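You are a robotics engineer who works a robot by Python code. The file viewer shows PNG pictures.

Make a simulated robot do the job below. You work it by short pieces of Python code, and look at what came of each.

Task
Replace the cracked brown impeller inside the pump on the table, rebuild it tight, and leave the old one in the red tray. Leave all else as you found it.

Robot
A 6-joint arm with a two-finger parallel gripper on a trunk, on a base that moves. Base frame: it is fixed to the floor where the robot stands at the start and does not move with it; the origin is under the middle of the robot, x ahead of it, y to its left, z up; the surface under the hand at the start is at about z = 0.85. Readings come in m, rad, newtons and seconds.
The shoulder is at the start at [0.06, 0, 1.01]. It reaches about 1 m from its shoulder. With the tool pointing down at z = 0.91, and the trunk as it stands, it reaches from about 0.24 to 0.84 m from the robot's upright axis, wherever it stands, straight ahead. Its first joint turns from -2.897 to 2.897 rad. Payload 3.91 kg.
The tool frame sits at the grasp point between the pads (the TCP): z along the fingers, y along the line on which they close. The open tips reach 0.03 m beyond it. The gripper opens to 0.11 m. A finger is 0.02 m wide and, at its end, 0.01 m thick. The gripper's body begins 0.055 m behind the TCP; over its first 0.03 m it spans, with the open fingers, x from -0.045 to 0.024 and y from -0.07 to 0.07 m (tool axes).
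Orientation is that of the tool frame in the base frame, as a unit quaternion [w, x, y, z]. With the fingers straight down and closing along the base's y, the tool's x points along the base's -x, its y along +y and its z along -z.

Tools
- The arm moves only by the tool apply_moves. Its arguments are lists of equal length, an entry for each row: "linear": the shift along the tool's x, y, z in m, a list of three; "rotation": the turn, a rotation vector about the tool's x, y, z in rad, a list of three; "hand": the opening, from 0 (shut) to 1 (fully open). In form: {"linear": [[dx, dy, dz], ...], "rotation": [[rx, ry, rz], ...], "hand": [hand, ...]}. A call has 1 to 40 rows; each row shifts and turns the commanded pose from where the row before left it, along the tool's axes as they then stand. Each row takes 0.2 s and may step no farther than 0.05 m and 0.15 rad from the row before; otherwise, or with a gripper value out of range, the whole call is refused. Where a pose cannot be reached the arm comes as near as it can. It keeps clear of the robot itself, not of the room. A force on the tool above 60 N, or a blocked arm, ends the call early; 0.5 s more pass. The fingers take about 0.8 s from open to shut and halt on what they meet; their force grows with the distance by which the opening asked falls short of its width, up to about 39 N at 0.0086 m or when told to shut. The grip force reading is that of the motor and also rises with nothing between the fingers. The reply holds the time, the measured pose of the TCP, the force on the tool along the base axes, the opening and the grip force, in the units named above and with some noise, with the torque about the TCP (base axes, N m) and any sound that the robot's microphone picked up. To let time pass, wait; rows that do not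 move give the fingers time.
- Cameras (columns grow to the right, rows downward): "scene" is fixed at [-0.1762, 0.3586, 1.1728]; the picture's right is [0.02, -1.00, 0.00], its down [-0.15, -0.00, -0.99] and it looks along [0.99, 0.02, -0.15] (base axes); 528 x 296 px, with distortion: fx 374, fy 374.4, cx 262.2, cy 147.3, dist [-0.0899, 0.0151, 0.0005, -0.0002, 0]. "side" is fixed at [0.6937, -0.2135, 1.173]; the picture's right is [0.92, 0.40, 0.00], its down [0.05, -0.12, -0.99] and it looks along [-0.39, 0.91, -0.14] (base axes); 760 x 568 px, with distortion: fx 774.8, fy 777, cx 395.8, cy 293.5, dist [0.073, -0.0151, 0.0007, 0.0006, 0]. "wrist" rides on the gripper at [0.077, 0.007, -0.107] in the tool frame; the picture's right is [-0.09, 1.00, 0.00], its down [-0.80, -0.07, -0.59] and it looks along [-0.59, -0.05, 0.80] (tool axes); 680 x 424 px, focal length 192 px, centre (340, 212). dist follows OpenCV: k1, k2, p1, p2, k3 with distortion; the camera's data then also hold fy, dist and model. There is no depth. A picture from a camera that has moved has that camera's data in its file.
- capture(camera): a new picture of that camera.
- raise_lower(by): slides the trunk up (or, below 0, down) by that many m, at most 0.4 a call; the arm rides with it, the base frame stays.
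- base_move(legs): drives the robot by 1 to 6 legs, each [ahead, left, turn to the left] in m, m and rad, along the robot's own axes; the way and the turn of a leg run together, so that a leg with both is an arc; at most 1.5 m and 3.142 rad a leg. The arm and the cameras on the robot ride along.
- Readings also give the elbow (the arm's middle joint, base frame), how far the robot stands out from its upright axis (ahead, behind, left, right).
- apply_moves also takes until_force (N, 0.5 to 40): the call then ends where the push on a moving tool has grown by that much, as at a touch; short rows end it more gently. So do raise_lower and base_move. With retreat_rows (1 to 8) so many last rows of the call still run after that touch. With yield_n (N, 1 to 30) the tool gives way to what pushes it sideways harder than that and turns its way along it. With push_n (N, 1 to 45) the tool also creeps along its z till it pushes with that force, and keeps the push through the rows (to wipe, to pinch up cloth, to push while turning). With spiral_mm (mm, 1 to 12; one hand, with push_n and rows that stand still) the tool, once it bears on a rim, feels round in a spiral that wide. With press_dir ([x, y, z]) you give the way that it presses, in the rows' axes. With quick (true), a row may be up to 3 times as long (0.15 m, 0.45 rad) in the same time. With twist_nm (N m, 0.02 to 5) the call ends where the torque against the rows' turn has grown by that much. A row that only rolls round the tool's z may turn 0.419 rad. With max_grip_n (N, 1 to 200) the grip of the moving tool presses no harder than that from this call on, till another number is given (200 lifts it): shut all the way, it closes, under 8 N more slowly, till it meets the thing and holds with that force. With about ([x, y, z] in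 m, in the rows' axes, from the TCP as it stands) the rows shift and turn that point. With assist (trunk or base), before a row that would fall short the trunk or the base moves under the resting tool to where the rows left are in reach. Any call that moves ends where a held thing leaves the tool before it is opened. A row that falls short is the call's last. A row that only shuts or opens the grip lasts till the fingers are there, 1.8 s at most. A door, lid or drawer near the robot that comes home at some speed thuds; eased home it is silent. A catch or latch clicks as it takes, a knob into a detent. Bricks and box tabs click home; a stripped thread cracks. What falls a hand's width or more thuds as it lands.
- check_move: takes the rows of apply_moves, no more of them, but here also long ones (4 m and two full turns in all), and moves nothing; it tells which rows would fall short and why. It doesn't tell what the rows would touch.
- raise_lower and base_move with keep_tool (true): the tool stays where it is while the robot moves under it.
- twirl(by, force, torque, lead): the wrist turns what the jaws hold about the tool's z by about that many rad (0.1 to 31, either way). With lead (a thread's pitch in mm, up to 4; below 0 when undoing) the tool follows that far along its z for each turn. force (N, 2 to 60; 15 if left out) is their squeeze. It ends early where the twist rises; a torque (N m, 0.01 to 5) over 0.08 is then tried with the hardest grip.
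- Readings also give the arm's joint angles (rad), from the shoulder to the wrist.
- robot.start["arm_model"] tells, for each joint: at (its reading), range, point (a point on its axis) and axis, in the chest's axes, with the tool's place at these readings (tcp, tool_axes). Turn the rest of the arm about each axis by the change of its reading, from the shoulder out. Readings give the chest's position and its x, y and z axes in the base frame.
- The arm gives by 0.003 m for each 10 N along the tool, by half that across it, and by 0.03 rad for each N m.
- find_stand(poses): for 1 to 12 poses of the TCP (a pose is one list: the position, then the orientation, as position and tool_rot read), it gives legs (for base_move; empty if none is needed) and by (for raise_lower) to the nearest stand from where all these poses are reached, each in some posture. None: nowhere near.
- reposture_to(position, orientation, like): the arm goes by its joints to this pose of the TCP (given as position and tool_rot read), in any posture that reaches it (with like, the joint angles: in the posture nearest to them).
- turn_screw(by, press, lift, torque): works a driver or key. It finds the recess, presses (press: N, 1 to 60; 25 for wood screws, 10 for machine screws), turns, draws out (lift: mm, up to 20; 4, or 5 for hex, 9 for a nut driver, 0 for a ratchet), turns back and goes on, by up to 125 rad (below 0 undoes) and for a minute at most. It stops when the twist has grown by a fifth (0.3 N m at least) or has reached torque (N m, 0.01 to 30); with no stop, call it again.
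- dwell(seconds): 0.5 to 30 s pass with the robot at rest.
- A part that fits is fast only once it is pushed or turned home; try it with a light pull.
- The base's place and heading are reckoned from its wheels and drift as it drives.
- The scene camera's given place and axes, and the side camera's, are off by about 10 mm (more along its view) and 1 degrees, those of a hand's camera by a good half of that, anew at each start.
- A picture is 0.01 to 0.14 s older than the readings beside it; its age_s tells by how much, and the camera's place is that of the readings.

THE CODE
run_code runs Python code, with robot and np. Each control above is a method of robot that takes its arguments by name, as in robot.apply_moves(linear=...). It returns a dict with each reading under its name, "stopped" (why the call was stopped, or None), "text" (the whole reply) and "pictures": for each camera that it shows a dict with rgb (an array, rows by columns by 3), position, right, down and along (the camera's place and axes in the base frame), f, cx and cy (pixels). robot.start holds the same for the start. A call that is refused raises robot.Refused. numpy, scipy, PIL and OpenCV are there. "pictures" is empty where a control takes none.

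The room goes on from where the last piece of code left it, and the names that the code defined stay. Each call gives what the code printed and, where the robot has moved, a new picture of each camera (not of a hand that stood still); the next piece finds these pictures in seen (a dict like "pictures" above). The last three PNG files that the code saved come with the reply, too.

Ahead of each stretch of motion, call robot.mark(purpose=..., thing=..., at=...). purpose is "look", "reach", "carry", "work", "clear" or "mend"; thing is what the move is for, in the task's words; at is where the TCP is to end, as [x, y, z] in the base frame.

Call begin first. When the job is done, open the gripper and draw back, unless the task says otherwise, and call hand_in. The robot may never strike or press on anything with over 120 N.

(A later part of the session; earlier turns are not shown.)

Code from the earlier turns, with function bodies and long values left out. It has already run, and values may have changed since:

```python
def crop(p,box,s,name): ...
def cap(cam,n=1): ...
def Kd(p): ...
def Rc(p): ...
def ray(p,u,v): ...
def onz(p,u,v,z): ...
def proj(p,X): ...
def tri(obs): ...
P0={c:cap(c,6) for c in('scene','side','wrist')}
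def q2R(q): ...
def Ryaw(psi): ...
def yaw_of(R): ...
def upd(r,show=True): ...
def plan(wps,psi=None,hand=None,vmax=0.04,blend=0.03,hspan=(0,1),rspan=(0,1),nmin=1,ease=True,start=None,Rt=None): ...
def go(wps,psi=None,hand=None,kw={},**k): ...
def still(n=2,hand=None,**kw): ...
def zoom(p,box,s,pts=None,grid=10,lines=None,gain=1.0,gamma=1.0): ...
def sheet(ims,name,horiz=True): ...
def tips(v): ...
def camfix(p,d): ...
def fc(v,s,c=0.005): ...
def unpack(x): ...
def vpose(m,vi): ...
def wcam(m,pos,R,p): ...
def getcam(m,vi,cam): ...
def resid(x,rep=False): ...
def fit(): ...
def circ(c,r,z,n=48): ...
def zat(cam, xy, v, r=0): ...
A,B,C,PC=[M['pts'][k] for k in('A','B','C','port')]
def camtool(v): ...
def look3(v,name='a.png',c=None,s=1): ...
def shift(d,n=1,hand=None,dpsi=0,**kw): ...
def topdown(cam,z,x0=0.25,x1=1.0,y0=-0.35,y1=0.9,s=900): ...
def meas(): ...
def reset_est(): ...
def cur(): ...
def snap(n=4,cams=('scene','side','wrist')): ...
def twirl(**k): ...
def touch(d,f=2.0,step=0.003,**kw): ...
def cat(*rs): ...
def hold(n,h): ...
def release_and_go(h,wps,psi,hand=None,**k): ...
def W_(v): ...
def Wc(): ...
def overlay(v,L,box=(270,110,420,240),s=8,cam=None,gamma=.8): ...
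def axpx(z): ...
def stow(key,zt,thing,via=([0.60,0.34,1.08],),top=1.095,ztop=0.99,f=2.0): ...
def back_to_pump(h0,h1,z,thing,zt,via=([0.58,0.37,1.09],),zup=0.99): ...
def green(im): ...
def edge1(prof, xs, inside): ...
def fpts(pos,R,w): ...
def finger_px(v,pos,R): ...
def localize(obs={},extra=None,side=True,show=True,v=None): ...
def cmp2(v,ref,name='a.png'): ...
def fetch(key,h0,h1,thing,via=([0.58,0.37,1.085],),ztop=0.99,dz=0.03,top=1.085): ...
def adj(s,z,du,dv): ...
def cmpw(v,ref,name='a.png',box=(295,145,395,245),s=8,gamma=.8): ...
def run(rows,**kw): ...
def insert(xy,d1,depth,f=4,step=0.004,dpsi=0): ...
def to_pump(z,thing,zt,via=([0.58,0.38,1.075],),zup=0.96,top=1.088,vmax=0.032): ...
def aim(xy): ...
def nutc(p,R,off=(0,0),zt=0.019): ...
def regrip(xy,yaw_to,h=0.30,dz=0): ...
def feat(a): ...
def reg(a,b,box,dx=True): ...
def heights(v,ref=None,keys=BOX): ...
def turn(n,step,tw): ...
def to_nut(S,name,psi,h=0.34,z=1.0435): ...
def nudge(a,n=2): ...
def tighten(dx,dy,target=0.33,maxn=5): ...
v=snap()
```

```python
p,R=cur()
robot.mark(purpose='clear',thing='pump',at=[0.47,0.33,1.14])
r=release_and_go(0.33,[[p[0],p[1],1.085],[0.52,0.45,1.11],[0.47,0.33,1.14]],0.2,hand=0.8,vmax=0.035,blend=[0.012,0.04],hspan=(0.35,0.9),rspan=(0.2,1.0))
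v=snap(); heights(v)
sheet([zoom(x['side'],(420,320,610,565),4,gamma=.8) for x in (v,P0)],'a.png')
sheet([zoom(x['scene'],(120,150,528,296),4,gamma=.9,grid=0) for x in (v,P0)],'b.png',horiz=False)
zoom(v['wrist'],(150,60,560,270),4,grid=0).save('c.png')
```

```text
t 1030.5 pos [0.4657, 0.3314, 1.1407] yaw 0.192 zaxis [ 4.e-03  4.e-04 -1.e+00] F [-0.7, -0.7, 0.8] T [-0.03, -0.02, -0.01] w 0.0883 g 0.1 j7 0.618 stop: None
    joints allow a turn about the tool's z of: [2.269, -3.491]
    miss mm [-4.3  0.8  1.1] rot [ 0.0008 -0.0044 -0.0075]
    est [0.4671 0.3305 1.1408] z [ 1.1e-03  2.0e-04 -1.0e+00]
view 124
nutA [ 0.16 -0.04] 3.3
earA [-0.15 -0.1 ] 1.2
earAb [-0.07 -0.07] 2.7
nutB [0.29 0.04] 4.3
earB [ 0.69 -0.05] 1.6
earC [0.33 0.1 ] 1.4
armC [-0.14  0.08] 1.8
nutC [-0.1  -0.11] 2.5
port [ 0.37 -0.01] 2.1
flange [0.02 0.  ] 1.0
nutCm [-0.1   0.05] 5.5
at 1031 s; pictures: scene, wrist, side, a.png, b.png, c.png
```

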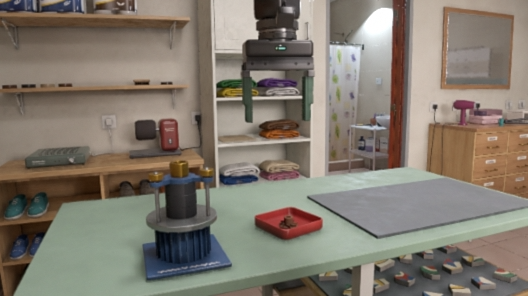

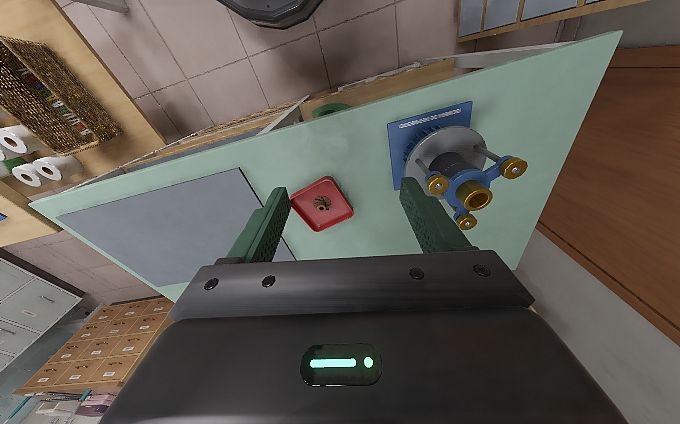

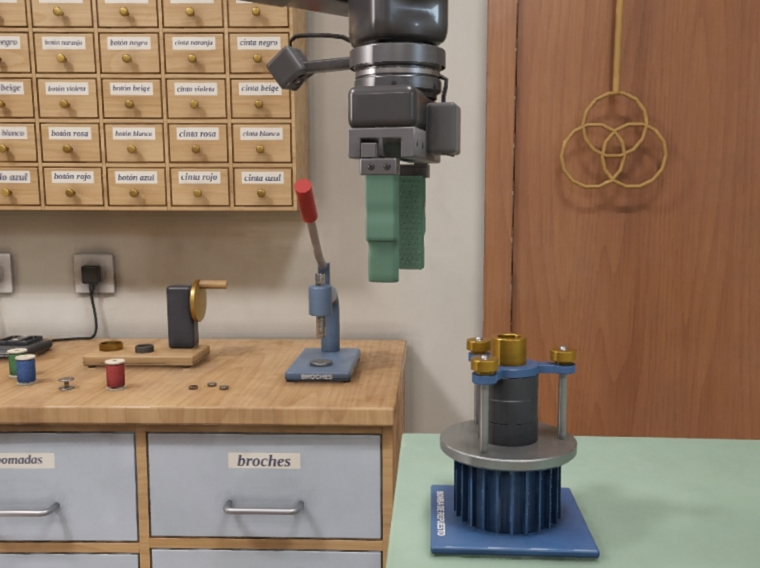

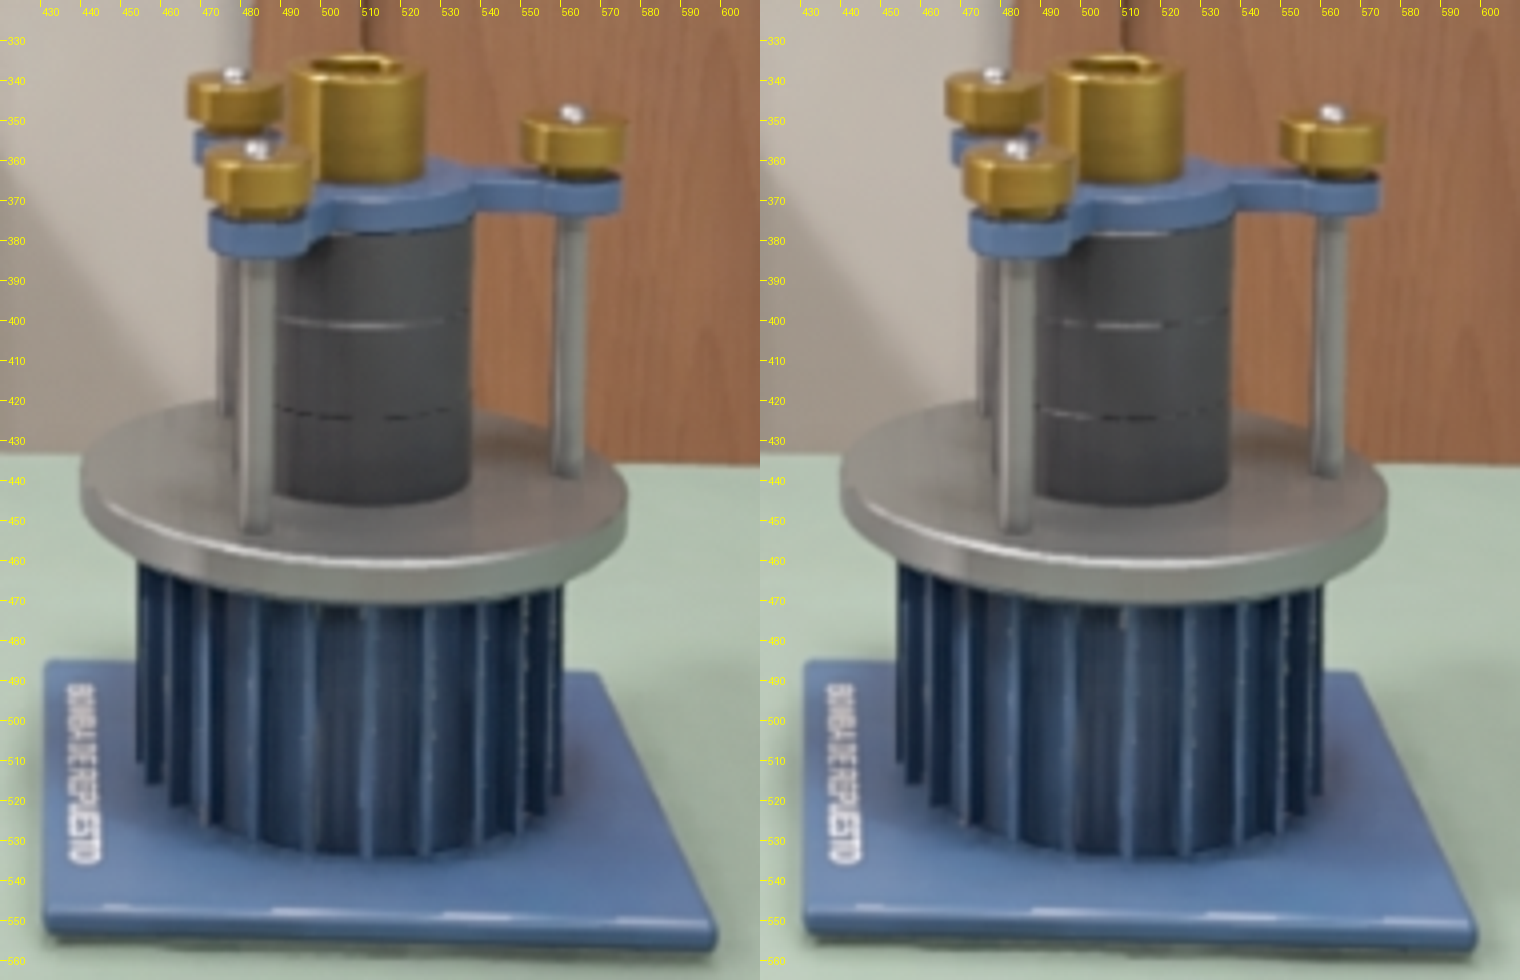

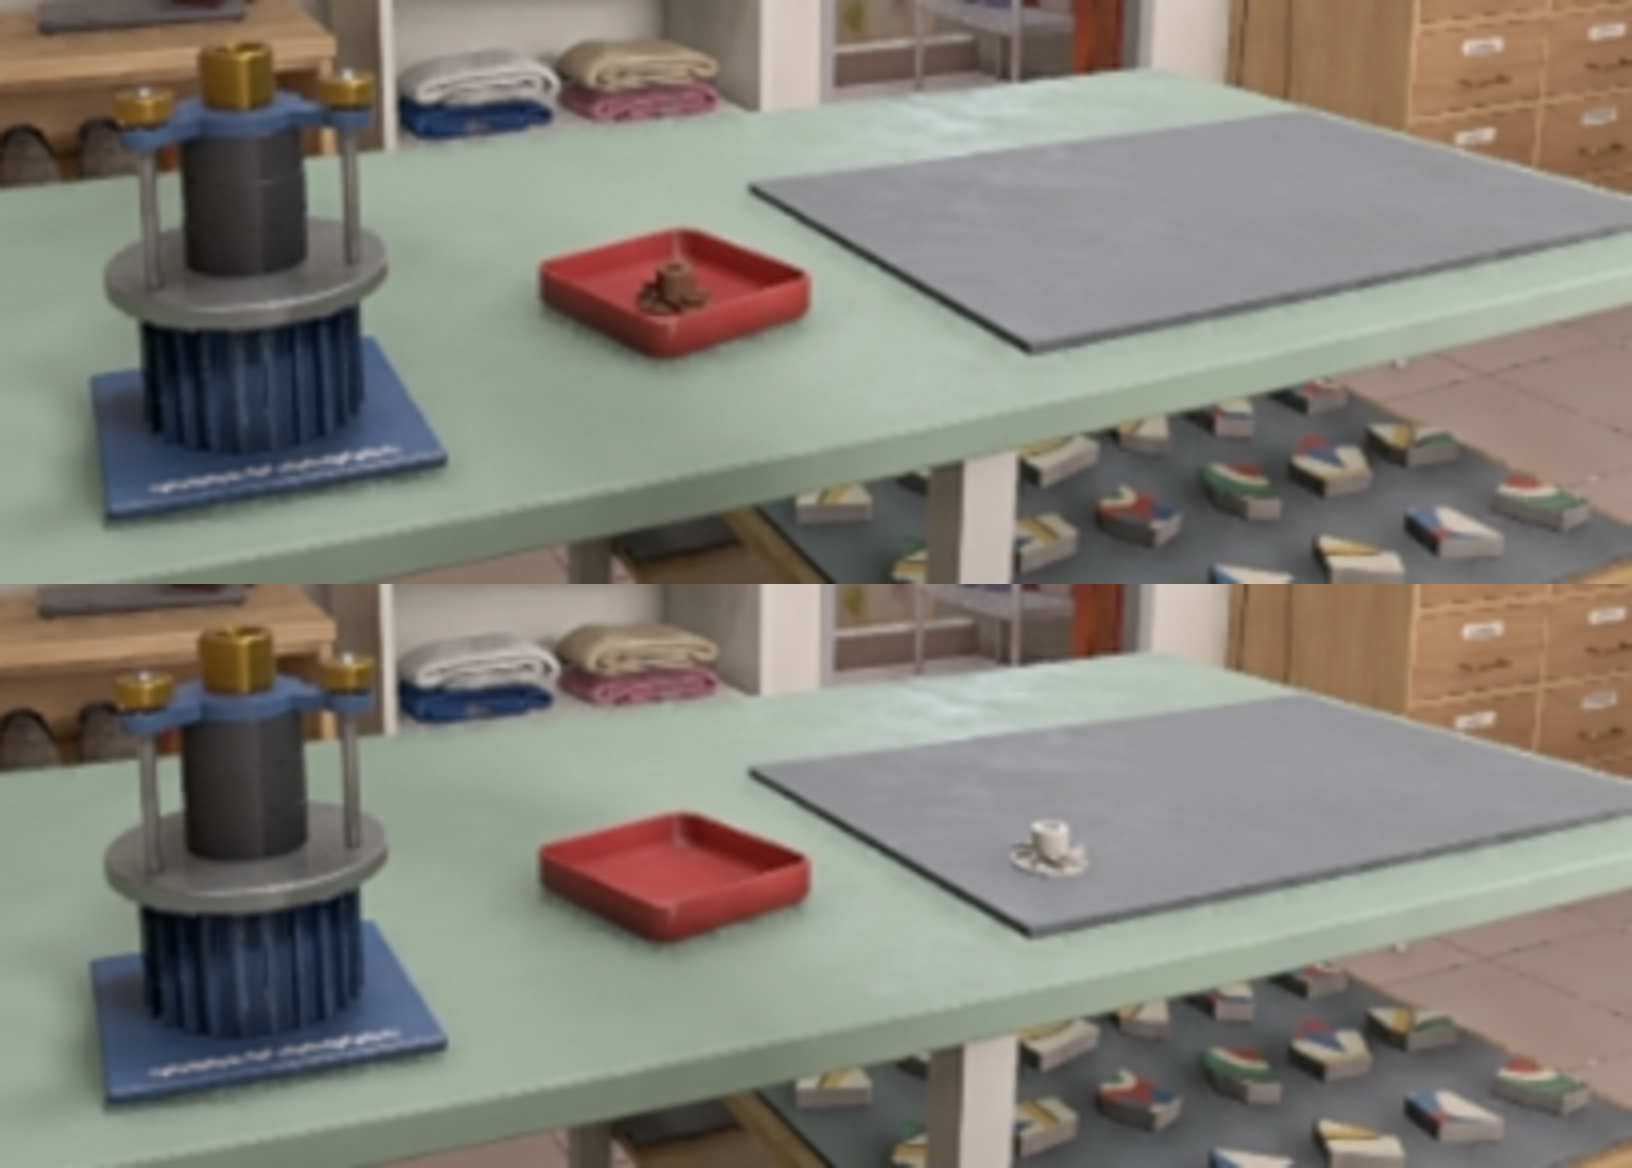

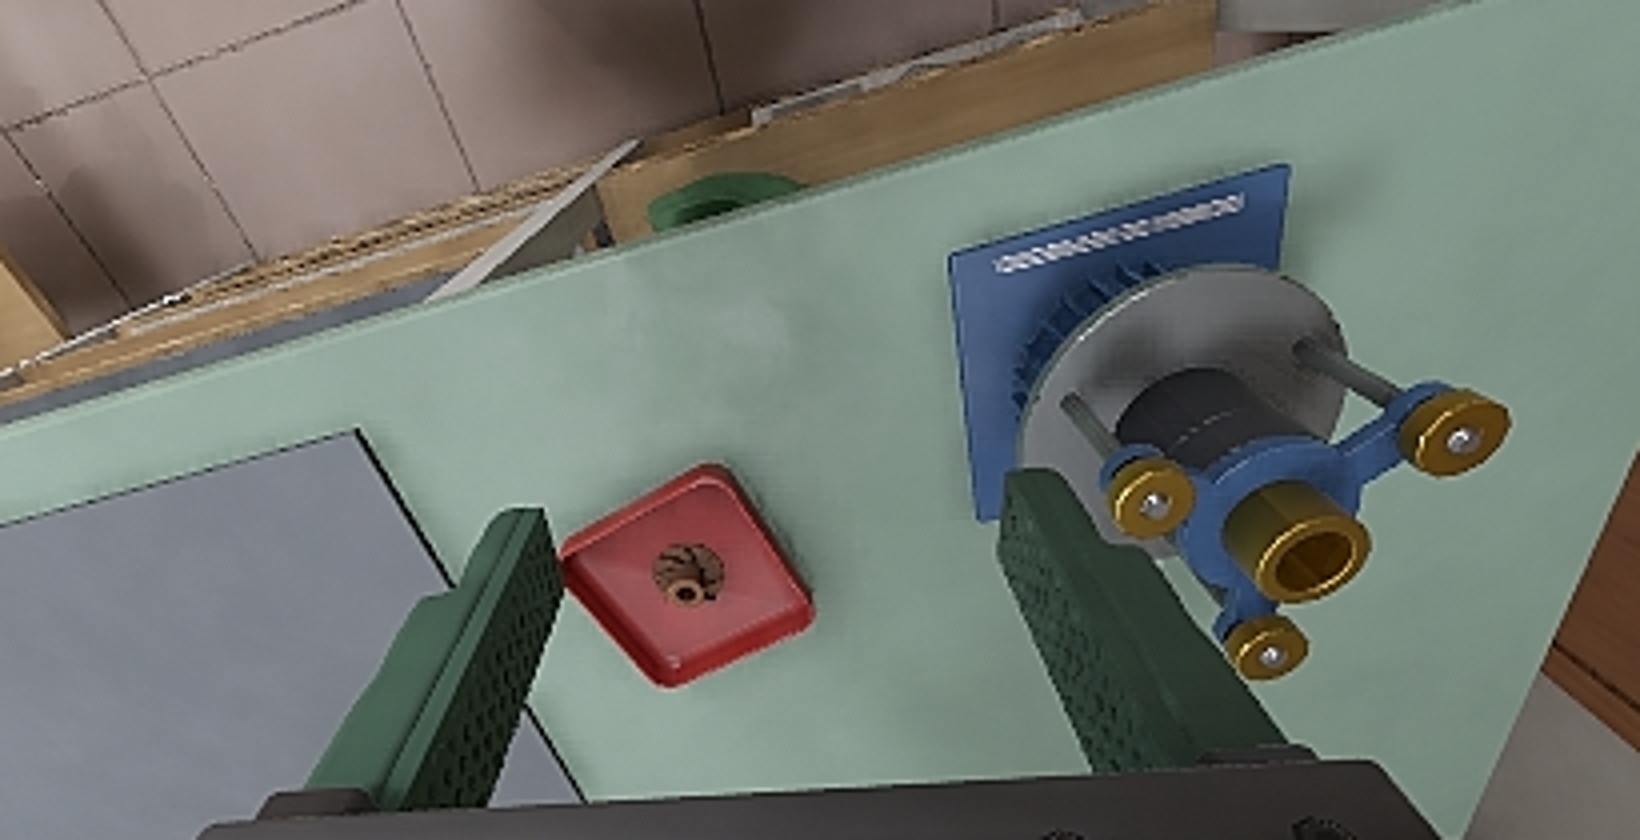

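Request:
hand_in()

```text
Handed in.
```

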